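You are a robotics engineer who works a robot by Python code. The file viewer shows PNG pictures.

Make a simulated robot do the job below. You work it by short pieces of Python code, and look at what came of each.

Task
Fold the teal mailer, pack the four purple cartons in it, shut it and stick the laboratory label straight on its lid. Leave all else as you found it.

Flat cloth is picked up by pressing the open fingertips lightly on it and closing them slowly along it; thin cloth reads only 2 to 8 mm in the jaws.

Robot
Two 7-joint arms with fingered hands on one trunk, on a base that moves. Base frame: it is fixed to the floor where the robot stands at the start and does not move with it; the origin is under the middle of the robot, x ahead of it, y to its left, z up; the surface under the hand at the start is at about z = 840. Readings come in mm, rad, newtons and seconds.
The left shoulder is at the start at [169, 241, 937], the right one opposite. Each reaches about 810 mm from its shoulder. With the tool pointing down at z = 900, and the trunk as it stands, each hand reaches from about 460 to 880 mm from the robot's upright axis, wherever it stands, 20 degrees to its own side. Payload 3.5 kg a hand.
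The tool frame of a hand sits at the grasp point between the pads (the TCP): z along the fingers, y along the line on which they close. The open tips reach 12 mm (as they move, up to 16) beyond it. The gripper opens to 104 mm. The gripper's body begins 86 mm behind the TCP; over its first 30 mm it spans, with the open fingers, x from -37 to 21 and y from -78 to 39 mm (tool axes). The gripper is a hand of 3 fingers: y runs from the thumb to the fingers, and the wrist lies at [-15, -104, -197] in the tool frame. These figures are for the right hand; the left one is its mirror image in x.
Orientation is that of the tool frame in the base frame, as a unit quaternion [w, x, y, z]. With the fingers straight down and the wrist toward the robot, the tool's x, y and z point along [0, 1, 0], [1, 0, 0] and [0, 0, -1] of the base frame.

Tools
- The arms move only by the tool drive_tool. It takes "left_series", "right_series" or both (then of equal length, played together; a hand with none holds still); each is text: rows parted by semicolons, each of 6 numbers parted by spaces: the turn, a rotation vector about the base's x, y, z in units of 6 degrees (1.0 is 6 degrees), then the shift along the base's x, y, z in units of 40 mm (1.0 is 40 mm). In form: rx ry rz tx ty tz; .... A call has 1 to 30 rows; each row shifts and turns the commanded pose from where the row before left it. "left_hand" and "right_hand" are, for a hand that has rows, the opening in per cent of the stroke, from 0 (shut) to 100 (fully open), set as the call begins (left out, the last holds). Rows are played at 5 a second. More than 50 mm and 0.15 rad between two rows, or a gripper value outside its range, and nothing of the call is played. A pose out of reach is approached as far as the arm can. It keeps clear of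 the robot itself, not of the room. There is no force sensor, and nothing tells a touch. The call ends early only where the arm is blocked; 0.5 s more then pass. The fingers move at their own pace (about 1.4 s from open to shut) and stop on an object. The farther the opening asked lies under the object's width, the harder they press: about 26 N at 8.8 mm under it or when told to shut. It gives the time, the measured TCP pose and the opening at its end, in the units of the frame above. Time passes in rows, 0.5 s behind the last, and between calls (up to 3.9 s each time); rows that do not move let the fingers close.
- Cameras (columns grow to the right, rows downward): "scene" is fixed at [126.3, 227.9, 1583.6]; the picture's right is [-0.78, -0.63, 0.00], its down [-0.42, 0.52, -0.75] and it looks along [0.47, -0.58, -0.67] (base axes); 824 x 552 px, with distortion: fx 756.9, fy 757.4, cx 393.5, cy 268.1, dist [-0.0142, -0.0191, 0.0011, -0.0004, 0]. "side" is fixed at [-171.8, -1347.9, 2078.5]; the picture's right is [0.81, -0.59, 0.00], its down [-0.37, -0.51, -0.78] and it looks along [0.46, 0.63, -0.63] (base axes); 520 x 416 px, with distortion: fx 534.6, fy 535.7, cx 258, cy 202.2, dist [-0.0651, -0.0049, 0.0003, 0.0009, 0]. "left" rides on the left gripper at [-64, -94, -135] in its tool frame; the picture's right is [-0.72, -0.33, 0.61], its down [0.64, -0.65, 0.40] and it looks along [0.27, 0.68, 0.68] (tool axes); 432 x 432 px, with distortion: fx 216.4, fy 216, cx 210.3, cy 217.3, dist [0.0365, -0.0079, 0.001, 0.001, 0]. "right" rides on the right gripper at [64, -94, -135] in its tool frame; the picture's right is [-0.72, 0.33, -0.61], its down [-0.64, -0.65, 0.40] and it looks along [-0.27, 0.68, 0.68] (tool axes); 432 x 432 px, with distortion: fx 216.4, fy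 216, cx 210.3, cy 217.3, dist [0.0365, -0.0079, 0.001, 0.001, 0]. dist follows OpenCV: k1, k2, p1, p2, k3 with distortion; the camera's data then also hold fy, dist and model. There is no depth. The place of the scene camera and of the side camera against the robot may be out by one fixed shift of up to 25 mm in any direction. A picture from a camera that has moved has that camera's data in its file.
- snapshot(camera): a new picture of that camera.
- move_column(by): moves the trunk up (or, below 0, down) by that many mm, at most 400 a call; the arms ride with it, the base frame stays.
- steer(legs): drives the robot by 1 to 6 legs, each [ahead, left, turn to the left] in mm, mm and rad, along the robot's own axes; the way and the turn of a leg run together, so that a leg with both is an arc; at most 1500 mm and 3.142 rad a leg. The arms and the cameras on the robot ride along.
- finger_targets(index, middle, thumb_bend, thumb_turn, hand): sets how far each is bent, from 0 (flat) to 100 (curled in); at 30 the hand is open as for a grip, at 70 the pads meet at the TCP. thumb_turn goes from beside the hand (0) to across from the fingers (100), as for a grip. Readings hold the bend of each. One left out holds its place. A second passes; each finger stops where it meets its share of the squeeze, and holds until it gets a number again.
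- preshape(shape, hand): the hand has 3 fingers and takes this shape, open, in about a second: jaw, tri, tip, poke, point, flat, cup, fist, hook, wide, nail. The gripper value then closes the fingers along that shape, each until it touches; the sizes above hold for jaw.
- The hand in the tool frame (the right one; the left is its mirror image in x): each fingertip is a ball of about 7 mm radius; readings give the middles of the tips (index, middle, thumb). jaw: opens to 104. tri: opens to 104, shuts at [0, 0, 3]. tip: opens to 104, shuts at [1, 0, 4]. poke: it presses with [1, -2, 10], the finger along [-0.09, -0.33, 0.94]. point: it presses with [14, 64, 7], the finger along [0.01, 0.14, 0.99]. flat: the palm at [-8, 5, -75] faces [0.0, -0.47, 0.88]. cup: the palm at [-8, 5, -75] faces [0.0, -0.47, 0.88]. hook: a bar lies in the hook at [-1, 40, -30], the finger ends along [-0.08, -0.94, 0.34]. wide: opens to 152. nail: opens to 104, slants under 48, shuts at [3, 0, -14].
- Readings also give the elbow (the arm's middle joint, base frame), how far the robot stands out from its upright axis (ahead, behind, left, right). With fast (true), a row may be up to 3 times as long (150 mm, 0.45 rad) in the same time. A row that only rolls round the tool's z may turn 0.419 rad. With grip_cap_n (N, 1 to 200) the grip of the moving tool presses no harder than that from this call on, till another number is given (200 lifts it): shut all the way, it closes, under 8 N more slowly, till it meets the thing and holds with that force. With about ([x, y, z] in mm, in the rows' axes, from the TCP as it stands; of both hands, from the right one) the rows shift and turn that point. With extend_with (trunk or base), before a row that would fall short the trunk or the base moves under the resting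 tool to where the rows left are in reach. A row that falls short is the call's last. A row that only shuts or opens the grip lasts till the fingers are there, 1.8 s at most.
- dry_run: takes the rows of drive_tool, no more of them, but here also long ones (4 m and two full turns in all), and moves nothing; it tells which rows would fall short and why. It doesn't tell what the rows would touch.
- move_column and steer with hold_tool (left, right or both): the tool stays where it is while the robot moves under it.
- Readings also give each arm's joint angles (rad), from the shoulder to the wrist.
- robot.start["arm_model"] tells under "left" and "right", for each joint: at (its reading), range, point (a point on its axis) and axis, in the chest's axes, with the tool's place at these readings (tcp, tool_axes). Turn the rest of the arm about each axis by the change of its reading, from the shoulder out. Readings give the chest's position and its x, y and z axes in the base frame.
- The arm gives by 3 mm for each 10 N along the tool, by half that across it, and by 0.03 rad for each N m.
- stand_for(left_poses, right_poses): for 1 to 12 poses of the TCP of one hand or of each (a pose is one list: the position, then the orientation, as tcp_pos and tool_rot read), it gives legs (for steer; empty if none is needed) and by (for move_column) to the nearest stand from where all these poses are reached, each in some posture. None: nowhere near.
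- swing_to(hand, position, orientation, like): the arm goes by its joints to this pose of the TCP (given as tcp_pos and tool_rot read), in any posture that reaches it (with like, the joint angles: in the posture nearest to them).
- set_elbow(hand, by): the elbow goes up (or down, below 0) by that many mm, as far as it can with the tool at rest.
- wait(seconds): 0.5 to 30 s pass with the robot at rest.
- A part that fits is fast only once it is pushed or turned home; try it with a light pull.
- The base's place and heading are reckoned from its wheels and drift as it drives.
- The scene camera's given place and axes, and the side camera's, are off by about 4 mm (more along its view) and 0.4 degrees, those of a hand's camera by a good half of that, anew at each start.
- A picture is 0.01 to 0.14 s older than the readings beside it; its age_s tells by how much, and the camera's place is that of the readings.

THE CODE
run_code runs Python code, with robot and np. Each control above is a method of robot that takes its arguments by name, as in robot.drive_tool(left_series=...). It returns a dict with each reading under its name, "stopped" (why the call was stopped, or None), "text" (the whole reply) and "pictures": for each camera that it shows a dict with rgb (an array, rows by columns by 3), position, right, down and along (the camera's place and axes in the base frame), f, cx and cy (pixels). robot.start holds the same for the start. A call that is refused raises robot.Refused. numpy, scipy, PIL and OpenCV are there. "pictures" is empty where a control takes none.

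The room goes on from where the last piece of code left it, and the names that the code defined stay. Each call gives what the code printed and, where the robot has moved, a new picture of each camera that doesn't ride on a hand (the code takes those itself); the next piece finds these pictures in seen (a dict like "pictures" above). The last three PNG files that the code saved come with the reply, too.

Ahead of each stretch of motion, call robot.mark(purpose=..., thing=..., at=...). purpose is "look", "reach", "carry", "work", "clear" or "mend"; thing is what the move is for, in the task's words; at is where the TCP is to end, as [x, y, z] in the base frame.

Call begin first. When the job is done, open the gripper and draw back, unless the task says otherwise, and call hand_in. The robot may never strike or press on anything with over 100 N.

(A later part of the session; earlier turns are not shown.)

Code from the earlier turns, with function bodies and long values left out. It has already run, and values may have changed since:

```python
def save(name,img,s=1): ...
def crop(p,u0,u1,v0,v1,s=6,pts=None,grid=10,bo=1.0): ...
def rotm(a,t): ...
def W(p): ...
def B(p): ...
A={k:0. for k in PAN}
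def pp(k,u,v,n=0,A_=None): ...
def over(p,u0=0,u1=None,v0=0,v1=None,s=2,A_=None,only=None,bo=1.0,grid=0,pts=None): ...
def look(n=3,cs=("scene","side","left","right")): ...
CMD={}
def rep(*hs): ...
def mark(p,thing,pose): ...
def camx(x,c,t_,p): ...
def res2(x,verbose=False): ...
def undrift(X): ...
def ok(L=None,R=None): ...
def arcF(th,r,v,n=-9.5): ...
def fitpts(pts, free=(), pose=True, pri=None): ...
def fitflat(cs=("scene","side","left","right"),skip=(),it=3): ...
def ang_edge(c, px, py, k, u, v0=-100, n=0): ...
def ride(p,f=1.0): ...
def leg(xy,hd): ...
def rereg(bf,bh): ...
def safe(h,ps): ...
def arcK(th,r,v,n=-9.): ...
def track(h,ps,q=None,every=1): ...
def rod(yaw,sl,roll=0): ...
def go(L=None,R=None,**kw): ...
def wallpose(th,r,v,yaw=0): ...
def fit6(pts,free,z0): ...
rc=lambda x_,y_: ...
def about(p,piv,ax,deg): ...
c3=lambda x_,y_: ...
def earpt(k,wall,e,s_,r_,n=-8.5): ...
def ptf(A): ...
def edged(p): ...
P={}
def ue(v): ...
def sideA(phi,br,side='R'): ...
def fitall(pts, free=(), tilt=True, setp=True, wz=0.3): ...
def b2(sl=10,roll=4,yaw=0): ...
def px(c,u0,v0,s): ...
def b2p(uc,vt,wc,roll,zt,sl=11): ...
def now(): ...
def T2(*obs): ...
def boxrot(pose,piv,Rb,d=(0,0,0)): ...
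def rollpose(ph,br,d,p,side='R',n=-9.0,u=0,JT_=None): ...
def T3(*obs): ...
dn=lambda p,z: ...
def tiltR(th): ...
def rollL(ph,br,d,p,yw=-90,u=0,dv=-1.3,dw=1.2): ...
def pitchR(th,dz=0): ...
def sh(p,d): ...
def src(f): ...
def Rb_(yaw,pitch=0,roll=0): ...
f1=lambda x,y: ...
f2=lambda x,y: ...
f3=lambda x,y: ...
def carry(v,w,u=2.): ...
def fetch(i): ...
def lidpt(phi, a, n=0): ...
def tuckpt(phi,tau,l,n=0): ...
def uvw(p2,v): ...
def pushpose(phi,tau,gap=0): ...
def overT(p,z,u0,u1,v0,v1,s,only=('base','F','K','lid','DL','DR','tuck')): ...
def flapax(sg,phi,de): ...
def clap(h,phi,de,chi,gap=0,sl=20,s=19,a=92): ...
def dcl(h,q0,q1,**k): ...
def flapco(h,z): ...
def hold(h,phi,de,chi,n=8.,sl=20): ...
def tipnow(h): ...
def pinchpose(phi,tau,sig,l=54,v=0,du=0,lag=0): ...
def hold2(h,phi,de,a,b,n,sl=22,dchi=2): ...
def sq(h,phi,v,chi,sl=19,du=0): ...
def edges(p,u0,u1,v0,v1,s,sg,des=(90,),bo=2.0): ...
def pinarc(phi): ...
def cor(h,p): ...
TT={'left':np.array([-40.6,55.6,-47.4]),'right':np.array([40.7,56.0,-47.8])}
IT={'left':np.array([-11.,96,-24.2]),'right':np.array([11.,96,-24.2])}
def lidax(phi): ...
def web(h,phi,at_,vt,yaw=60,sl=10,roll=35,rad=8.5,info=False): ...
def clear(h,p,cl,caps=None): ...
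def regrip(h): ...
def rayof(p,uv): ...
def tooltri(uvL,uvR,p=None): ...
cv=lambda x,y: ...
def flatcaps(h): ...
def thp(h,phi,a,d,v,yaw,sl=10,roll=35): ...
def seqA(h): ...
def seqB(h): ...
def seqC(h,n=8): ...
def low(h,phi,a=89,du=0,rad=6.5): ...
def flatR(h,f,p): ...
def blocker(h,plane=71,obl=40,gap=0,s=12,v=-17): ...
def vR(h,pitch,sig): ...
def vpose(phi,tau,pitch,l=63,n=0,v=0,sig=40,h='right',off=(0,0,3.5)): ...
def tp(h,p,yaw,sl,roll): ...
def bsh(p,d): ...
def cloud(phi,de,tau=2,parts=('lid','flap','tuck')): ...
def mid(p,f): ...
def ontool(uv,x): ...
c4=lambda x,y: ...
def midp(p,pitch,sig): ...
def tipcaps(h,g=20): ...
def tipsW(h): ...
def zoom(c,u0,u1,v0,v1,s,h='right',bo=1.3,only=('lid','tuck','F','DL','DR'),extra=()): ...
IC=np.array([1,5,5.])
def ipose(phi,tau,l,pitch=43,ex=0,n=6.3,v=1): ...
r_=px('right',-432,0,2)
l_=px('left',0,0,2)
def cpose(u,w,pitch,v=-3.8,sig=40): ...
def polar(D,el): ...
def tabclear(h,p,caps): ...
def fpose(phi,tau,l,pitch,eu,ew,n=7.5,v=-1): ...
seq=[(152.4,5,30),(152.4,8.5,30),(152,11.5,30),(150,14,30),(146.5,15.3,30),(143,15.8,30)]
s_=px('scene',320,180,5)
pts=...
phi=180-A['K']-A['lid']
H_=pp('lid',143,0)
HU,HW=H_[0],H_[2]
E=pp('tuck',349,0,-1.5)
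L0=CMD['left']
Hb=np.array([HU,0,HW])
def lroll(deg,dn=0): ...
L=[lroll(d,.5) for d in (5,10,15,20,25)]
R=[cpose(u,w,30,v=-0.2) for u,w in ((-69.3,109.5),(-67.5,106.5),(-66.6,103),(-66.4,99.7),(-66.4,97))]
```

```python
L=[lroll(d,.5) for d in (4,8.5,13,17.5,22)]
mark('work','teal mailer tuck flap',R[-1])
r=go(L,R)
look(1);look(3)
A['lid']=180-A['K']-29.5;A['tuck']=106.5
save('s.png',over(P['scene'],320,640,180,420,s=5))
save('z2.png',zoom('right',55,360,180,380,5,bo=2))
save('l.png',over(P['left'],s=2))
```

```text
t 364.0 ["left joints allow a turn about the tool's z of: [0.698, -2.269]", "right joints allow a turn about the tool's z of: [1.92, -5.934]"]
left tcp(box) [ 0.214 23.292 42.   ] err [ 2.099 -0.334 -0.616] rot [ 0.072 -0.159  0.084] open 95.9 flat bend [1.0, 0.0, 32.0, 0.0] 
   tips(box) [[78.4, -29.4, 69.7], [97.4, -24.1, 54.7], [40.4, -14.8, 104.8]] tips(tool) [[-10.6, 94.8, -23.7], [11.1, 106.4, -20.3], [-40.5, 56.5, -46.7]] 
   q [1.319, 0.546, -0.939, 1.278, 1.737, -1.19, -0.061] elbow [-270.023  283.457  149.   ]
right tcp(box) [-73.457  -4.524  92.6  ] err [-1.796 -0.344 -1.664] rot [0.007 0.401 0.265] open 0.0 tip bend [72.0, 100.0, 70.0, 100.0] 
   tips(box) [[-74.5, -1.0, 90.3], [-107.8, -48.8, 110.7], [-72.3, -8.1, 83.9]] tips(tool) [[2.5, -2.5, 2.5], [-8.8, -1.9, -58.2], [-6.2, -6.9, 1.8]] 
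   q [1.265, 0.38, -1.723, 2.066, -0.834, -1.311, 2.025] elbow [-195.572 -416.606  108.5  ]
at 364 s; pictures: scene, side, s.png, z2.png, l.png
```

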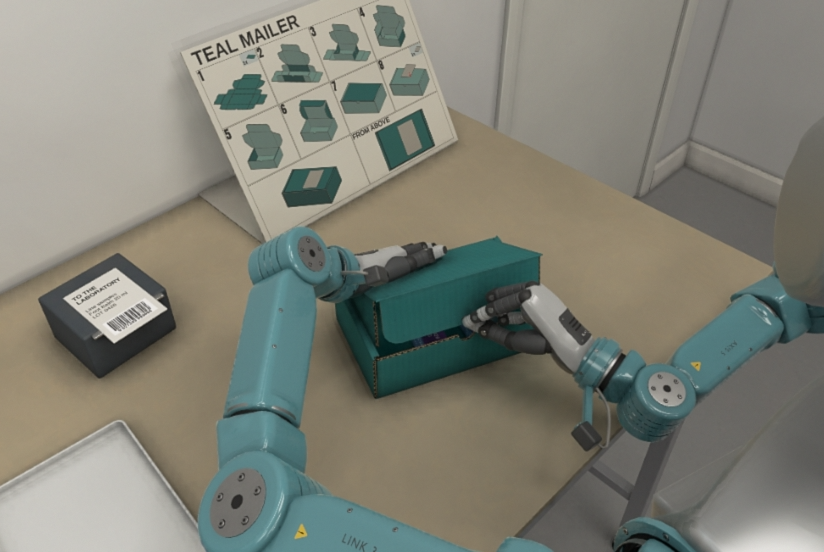

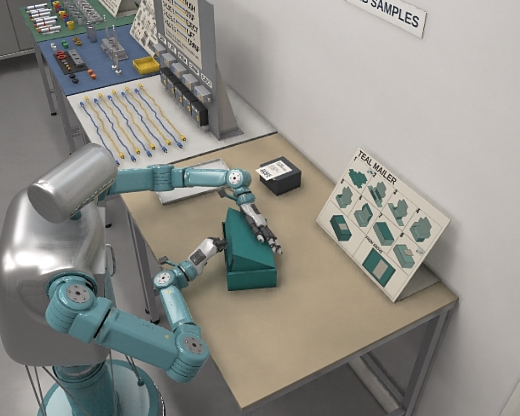

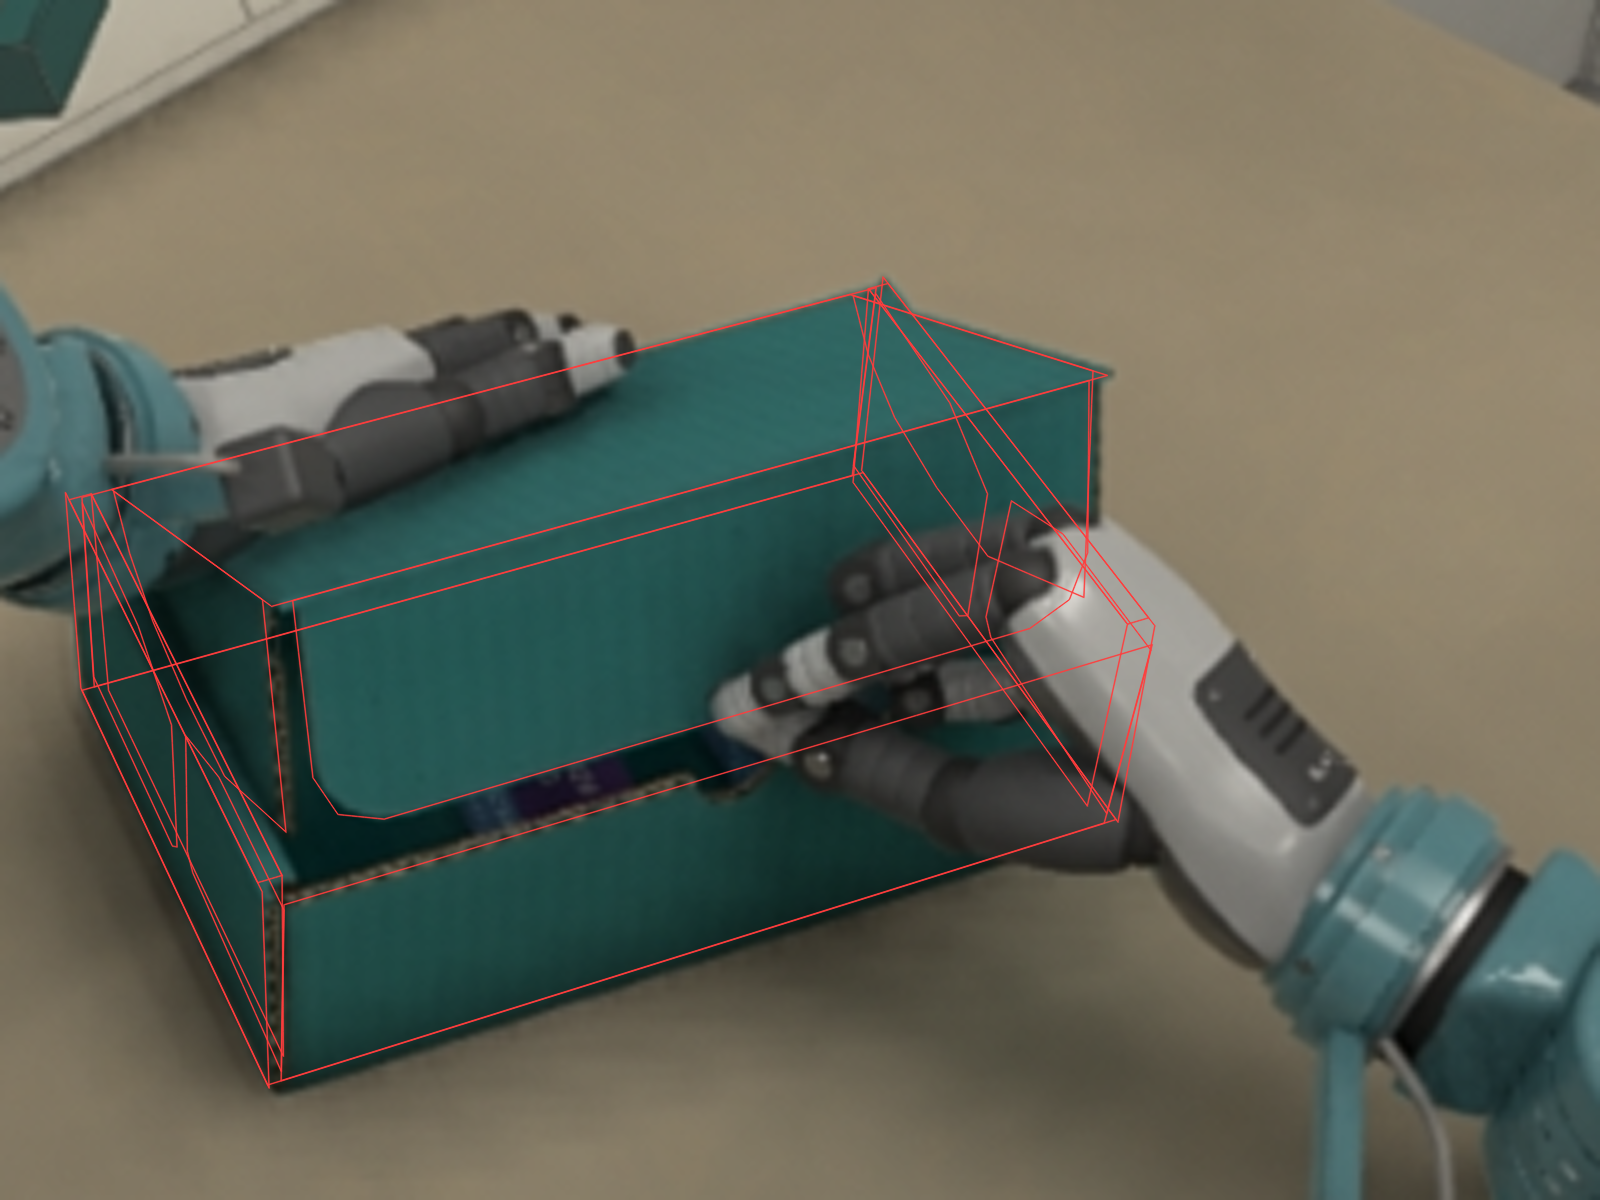

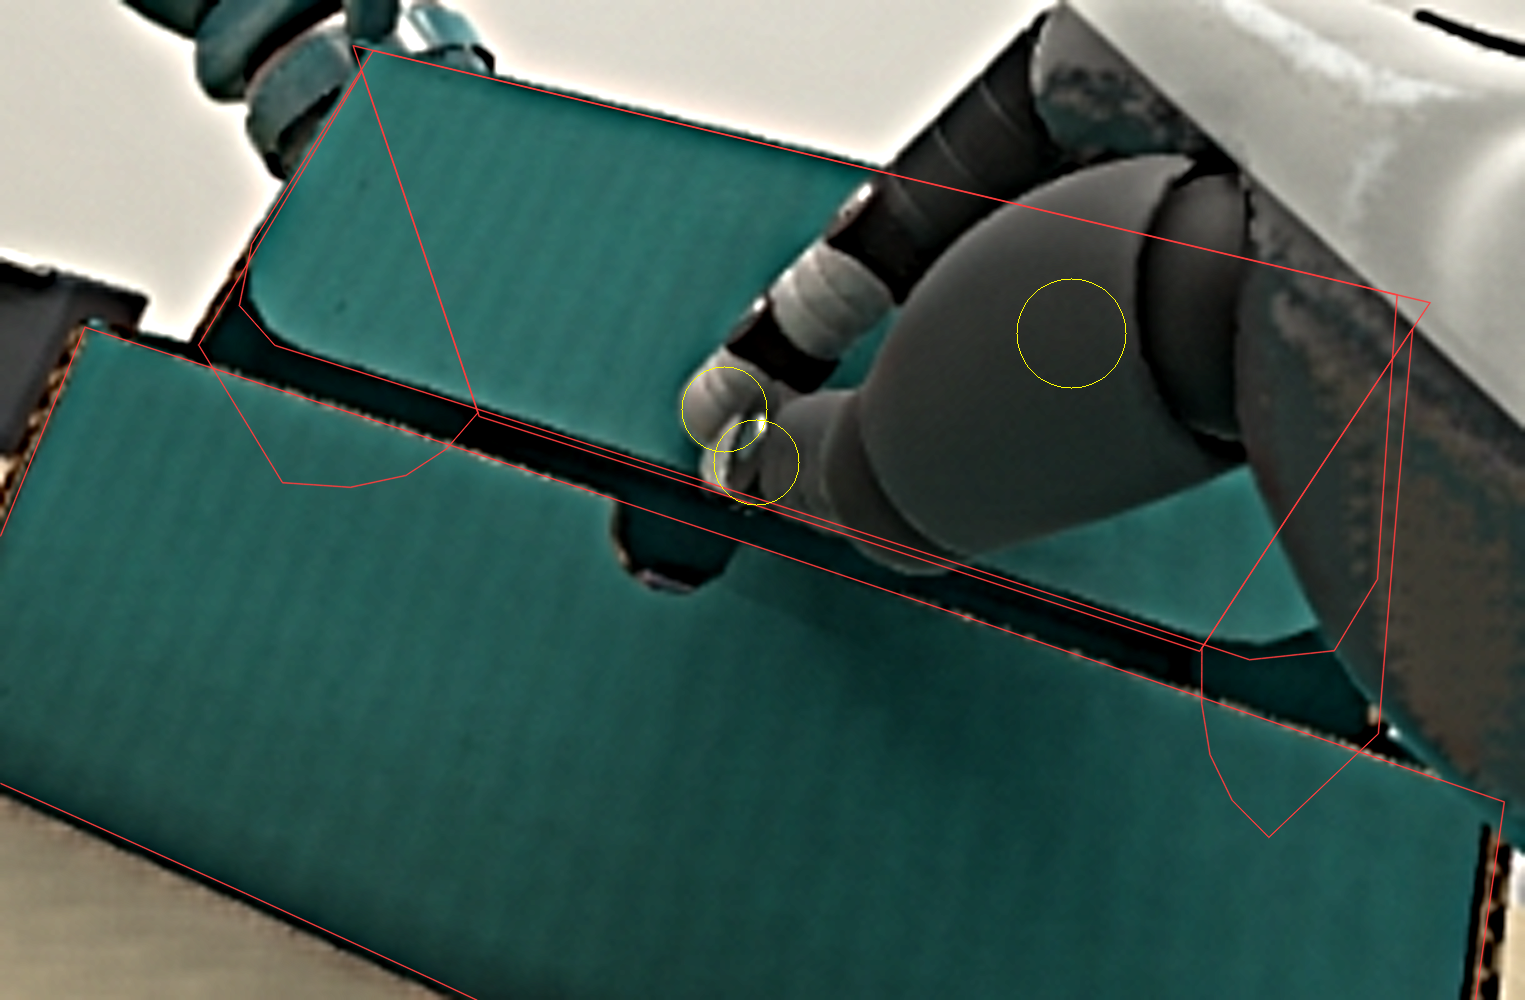

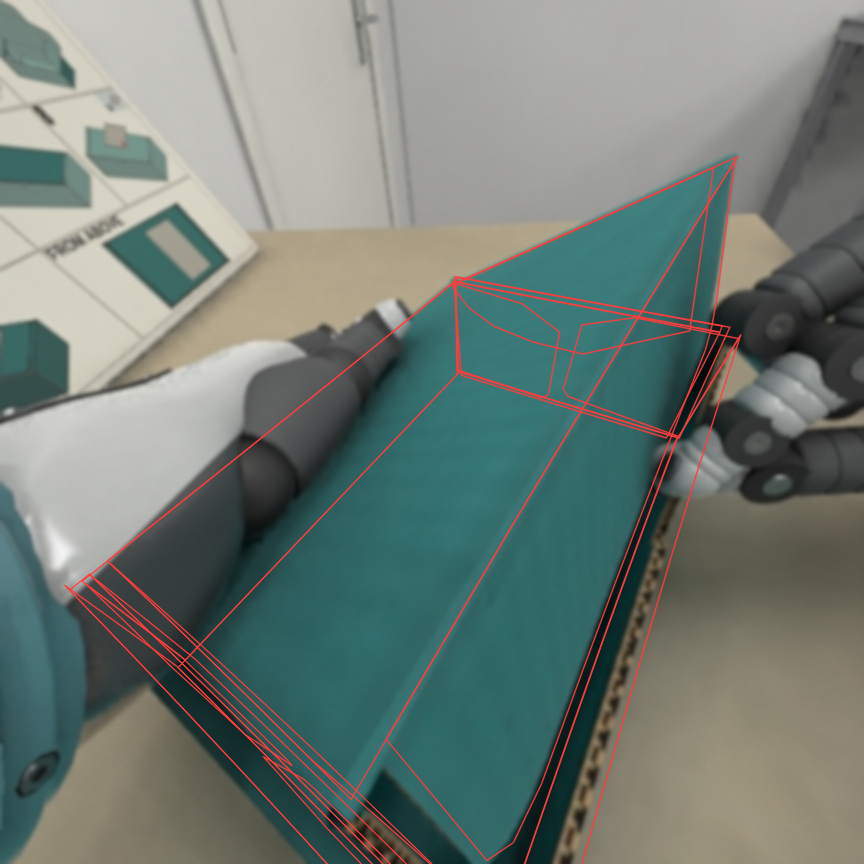

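```python
L=[lroll(d,.5) for d in (25.5,29,32.5,36,39.5,42.5)]
R=[cpose(u,w,30,v=-0.2) for u,w in ((-66.6,95.3),(-67,94.5),(-67.6,94.5),(-68.4,94.5),(-69.4,94.5),(-70.5,94.5))]
mark('work','teal mailer lid',L[-1])
r=go(L,R)
look(1);look(3)
A['lid']=180-A['K']-19;A['tuck']=101
save('s.png',over(P['scene'],320,640,180,420,s=5))
save('z2.png',zoom('right',55,360,180,380,5,bo=2))
save('l.png',over(P['left'],s=2))
```

```text
t 365.7 ["left joints allow a turn about the tool's z of: [1.047, -2.967]", "right joints allow a turn about the tool's z of: [1.92, -5.934]"]
left tcp(box) [16.453 25.174 37.6  ] err [ 3.317  1.548 18.329] rot [ 1.838  1.127 -0.655] open 0.0 flat bend [4.0, 0.0, 33.0, 0.0] 
   tips(box) [[76.5, -30.8, 82.0], [103.4, -24.7, 80.1], [33.5, -15.5, 109.3]] tips(tool) [[-11.7, 90.9, -18.0], [11.1, 106.4, -20.3], [-40.5, 56.8, -47.0]] 
   q [1.229, 0.614, -0.913, 1.438, 1.632, -0.96, -0.234] elbow [-291.023  297.998  136.3  ]
right tcp(box) [-77.538  -4.458  88.6  ] err [-1.778 -0.278 -3.164] rot [-0.242  0.772  0.042] open 0.0 tip bend [73.0, 100.0, 70.0, 100.0] 
   tips(box) [[-81.3, -1.5, 84.7], [-111.9, -48.6, 107.1], [-75.6, -6.2, 78.8]] tips(tool) [[3.1, -5.2, 1.0], [-8.8, -1.9, -58.2], [-5.6, -7.5, 4.0]] 
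   q [1.25, 0.377, -1.73, 2.063, -0.843, -1.318, 2.023] elbow [-198.174 -419.497  104.   ]
at 366 s; pictures: scene, side, s.png, z2.png, l.png
```

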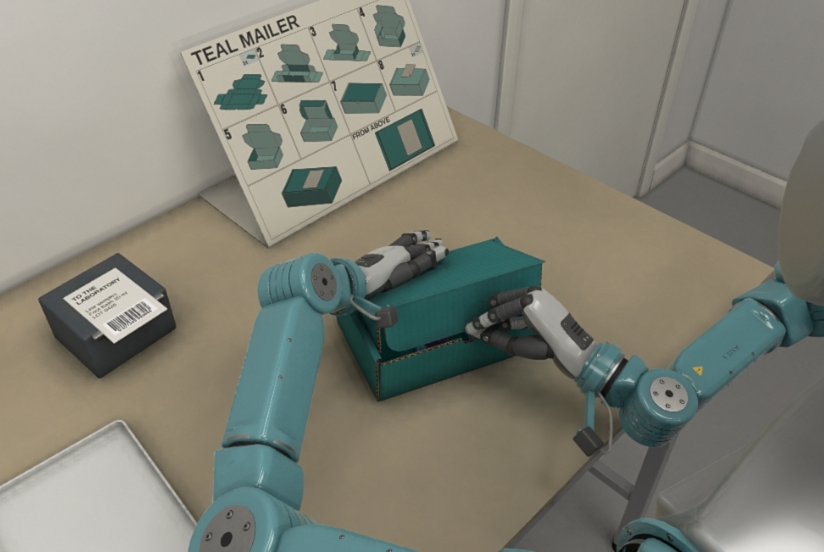

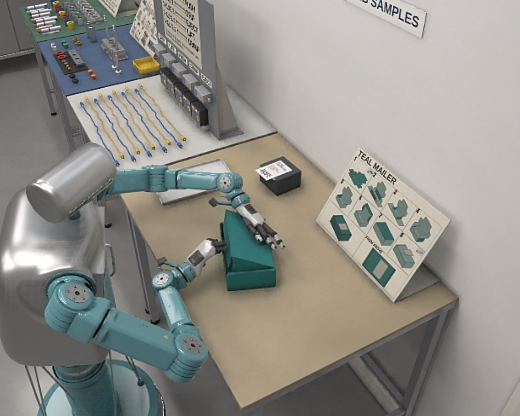

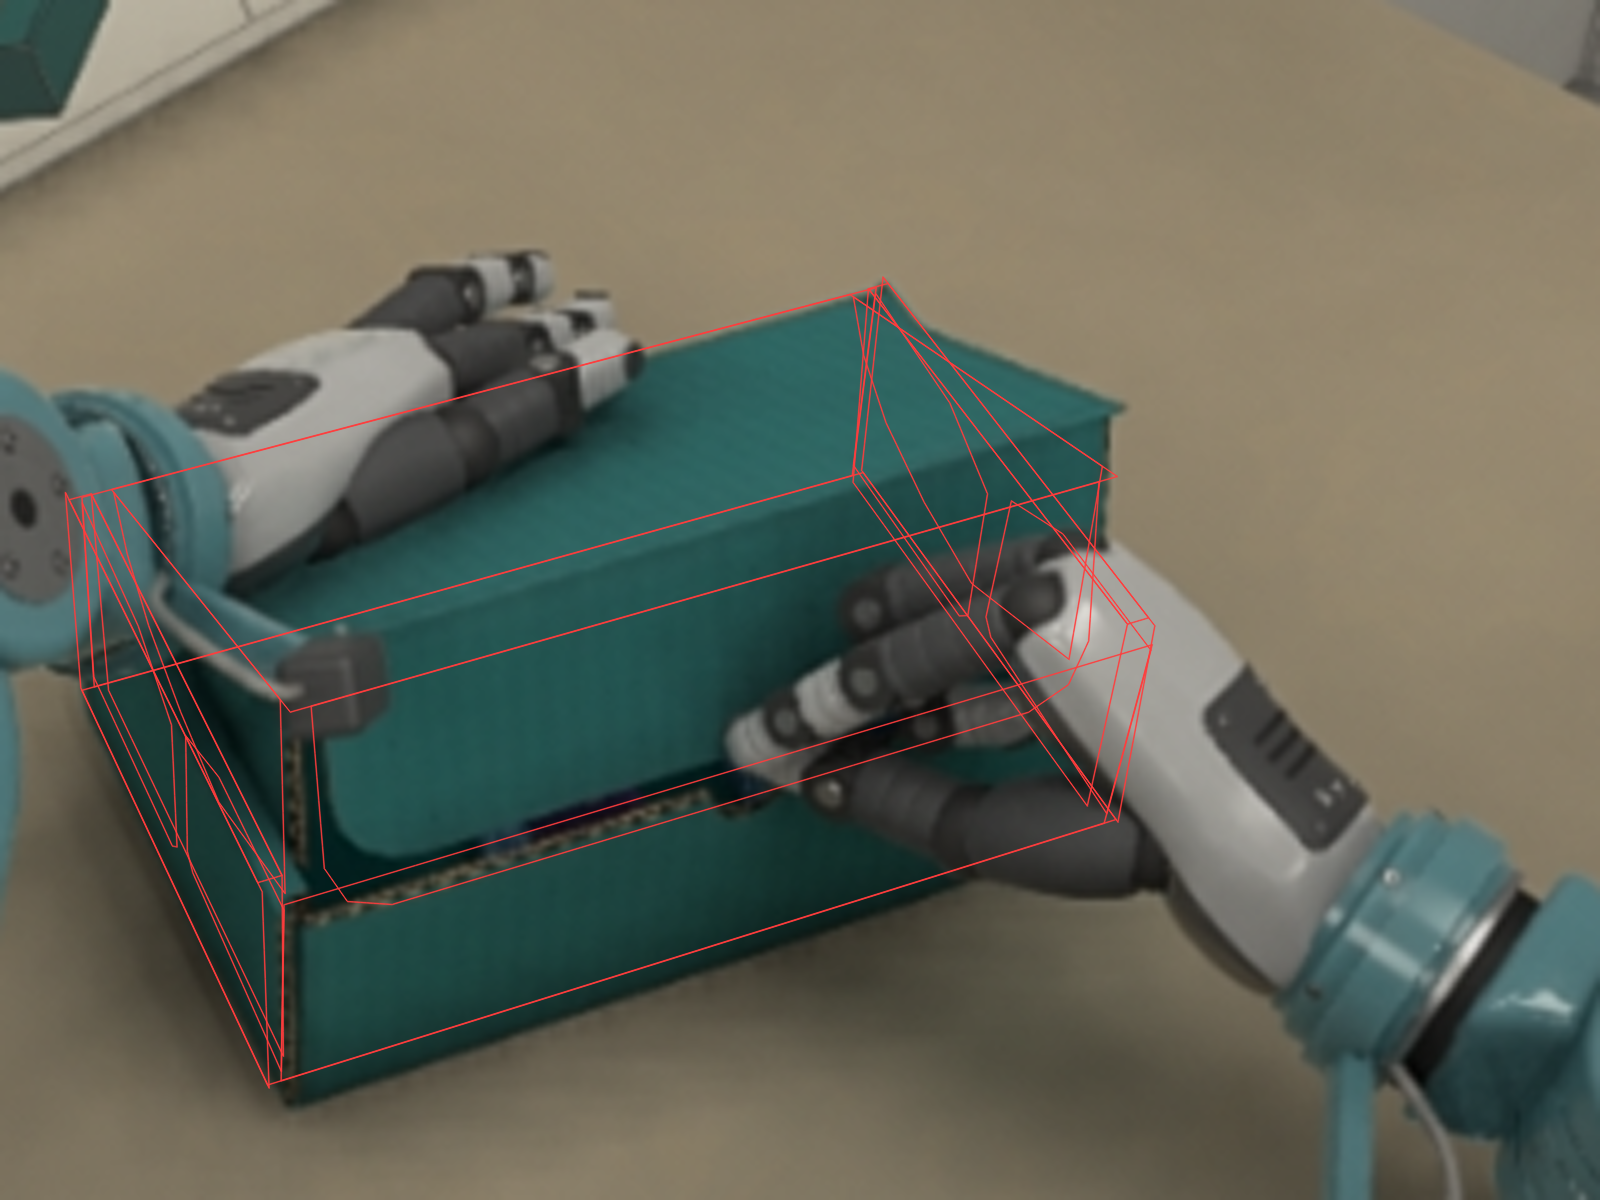

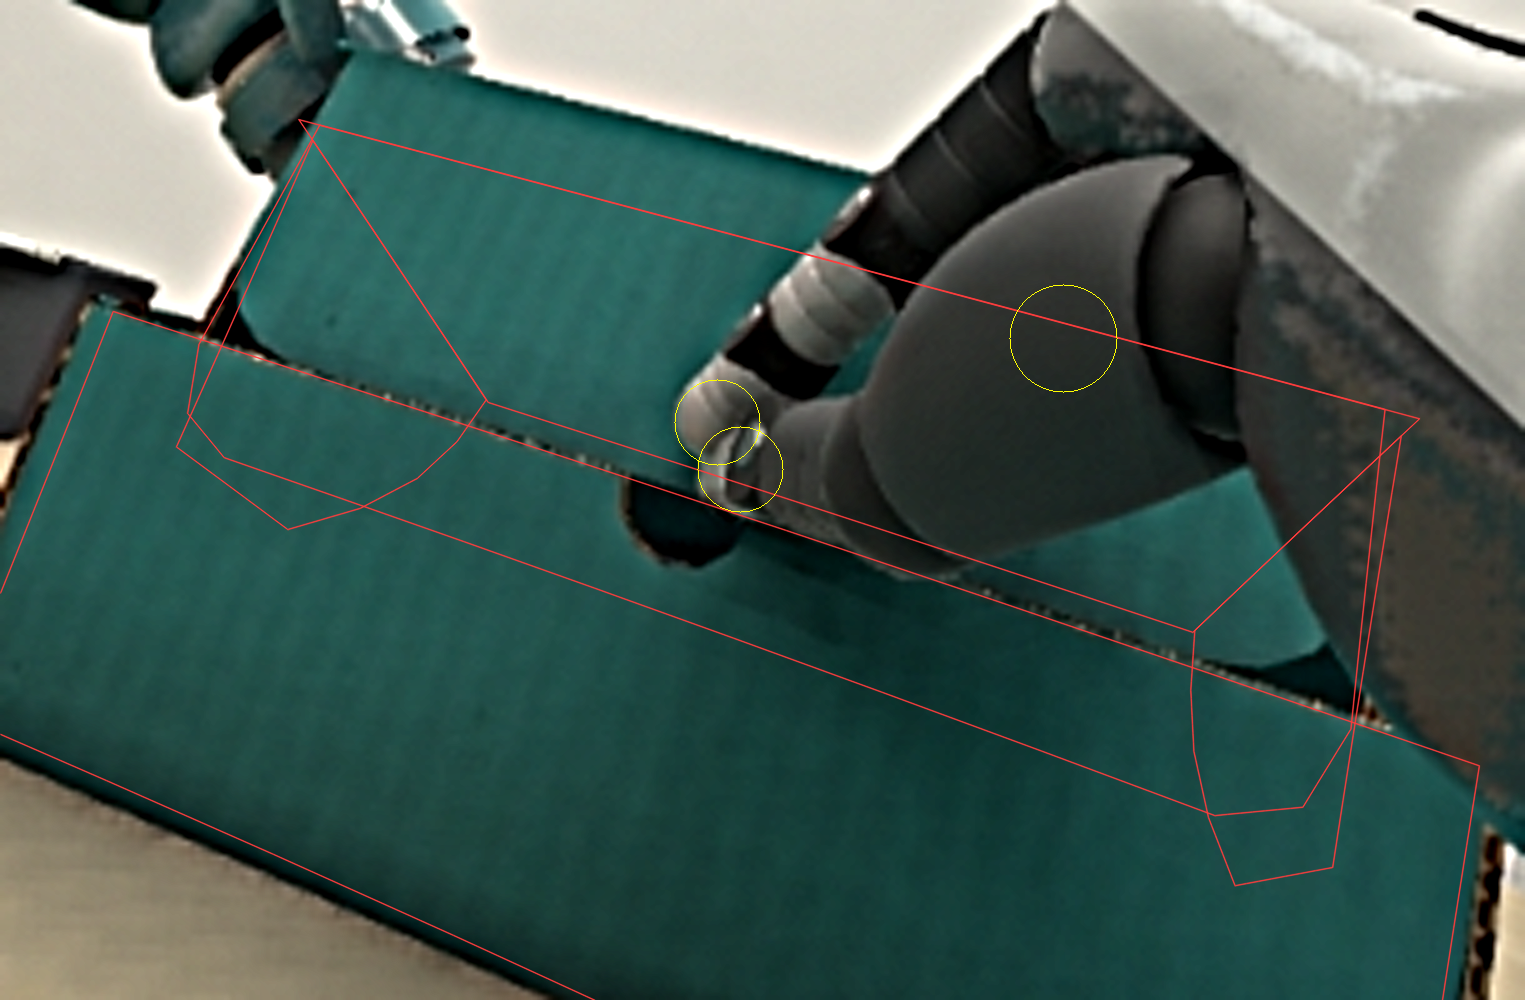

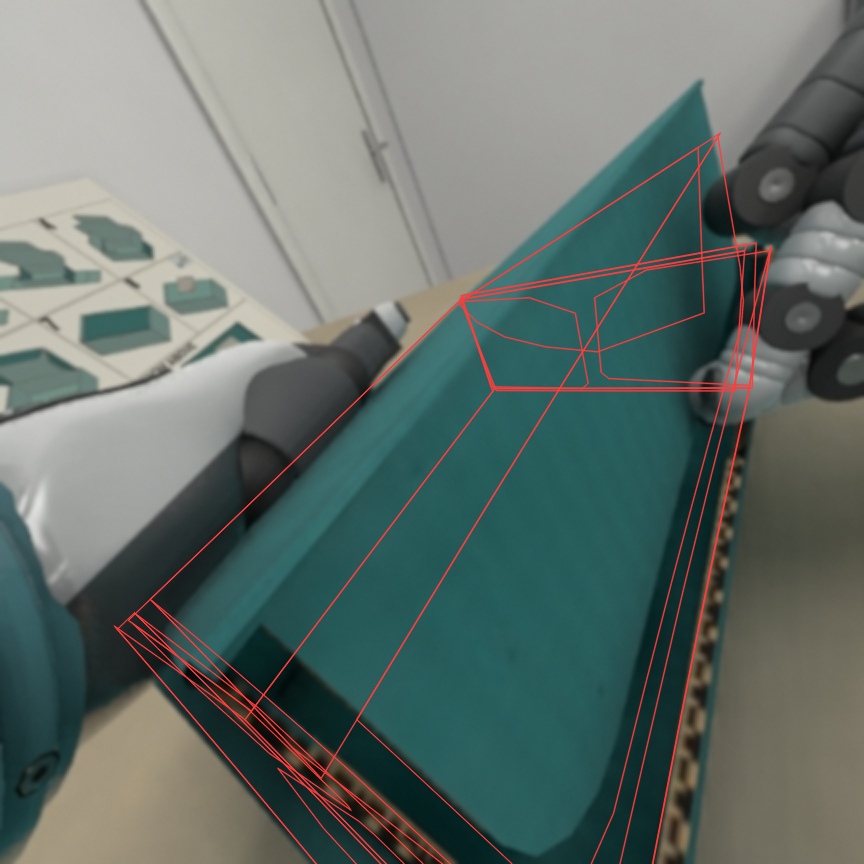

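```python
import inspect
look(3)
save('a.png',P['scene']['rgb'],1.6)
save('b.png',np.hstack([P['left']['rgb'],P['right']['rgb']]),2)
save('c.png',P['side']['rgb'],2.4)
```

```text
at 366 s; pictures: a.png, b.png, c.png
```

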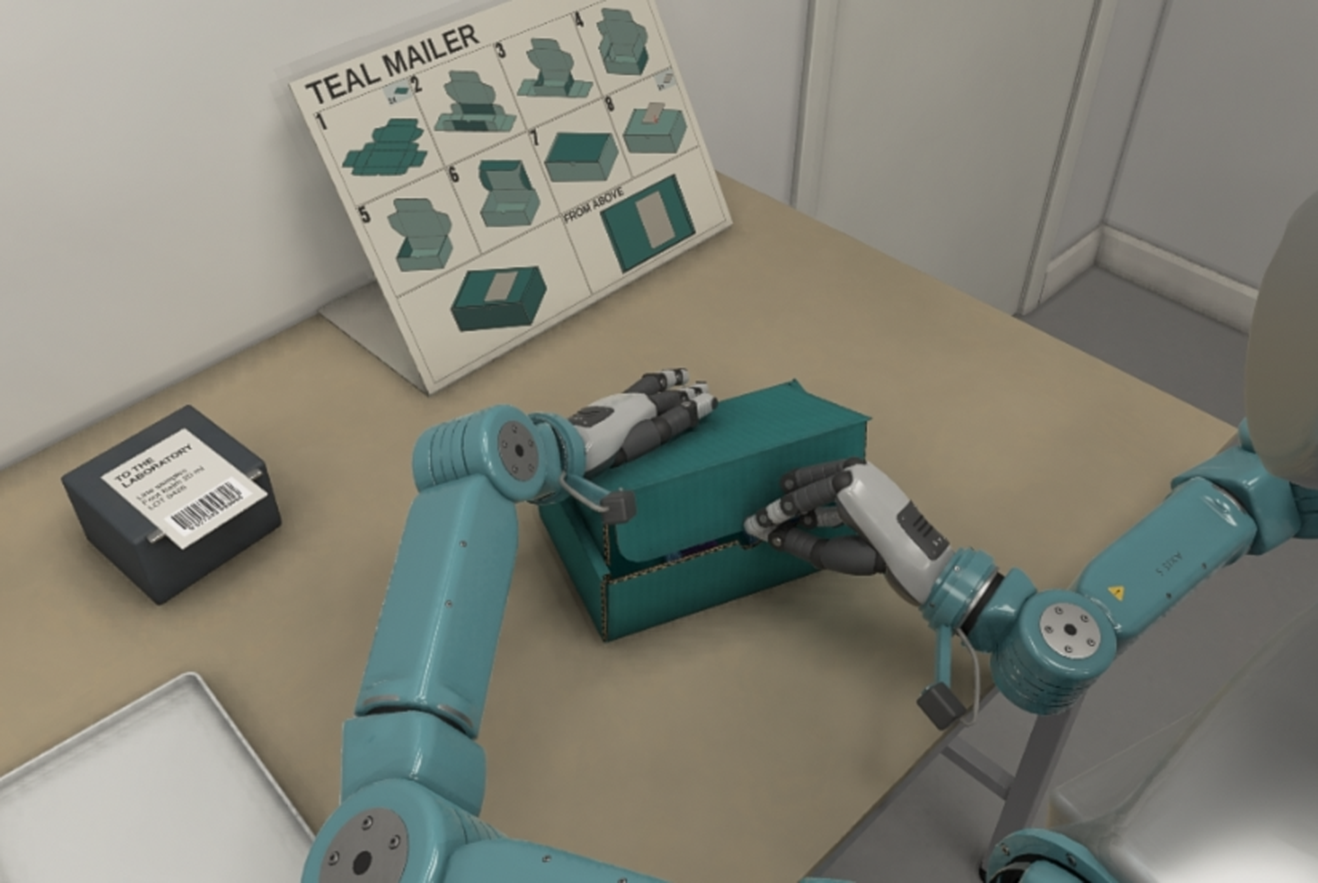

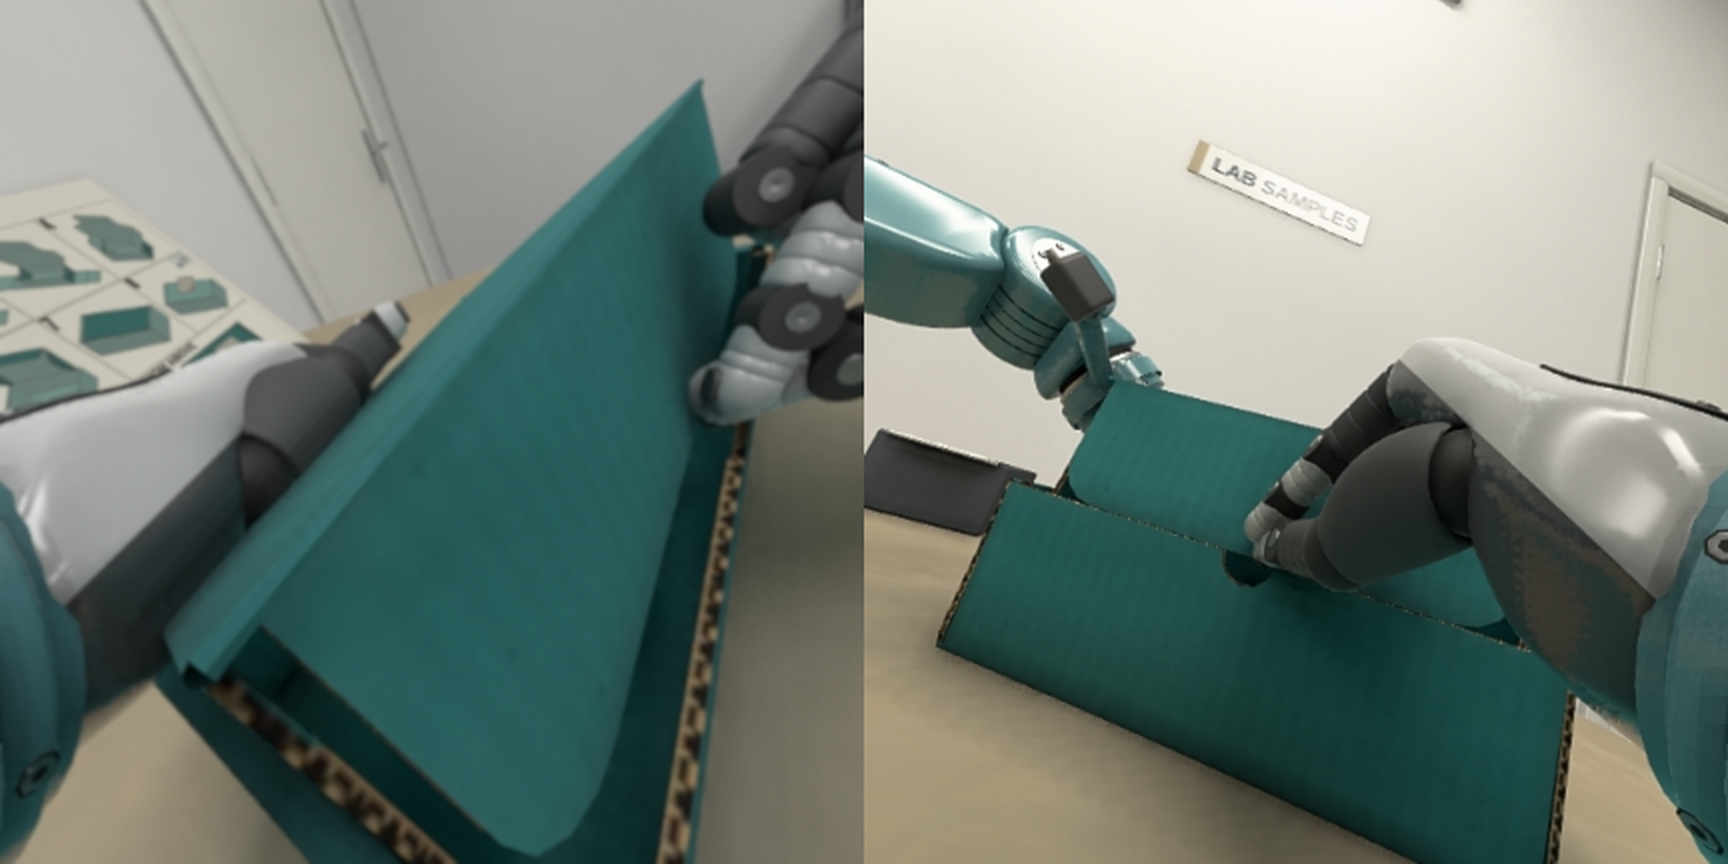

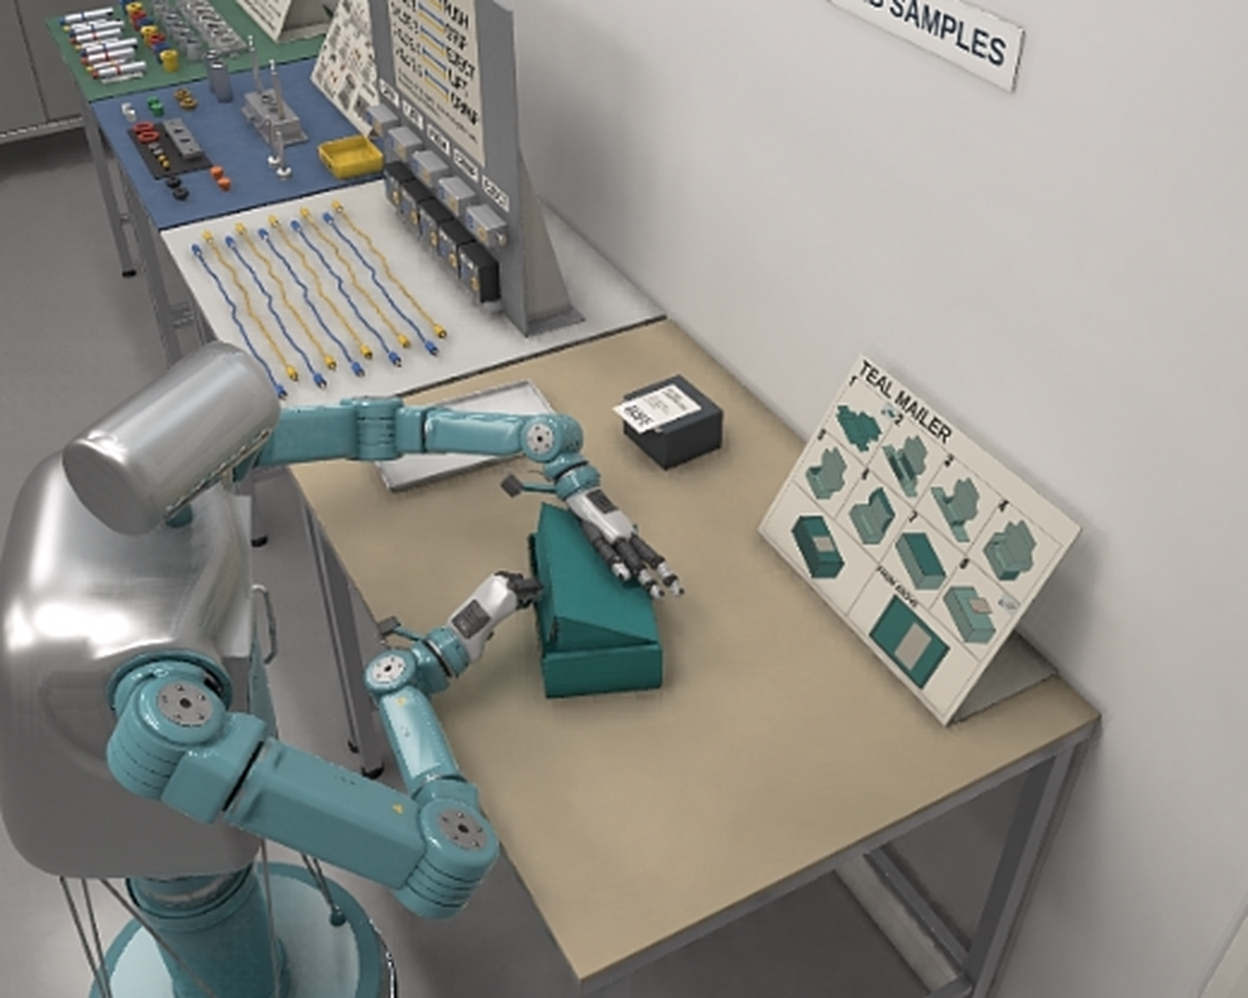

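```python
rep()
A['lid']=180-A['K']-26; A['tuck']=107
save('a.png',np.vstack([crop(P['scene'],325,565,220,410,6,grid=0,bo=1.4)]))
save('b.png',over(P['scene'],325,565,220,410,6,only=('lid','tuck','F','K','OL','OR','DL','DR')))
save('c.png',np.hstack([over(P['left'],s=2,only=('lid','tuck','F','K','OL','OR','DL','DR')),over(P['right'],s=2,only=('lid','tuck','F','K','OL','OR','DL','DR'))]))
```

```text
left tcp(box) [16.453 25.174 37.6  ] err [ 3.317  1.548 18.329] rot [ 1.838  1.127 -0.655] open 0.0 flat bend [4.0, 0.0, 33.0, 0.0] 
   tips(box) [[76.5, -30.8, 82.0], [103.4, -24.7, 80.1], [33.5, -15.5, 109.3]] tips(tool) [[-11.7, 90.9, -18.0], [11.1, 106.4, -20.3], [-40.5, 56.8, -47.0]] 
   q [1.229, 0.614, -0.913, 1.438, 1.632, -0.96, -0.234] elbow [-291.023  297.998  136.3  ]
right tcp(box) [-77.538  -4.458  88.6  ] err [-1.778 -0.278 -3.164] rot [-0.242  0.772  0.042] open 0.0 tip bend [73.0, 100.0, 70.0, 100.0] 
   tips(box) [[-81.3, -1.5, 84.7], [-111.9, -48.6, 107.1], [-75.6, -6.2, 78.8]] tips(tool) [[3.1, -5.2, 1.0], [-8.8, -1.9, -58.2], [-5.6, -7.5, 4.0]] 
   q [1.25, 0.377, -1.73, 2.063, -0.843, -1.318, 2.023] elbow [-198.174 -419.497  104.   ]
at 366 s; pictures: a.png, b.png, c.png
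```

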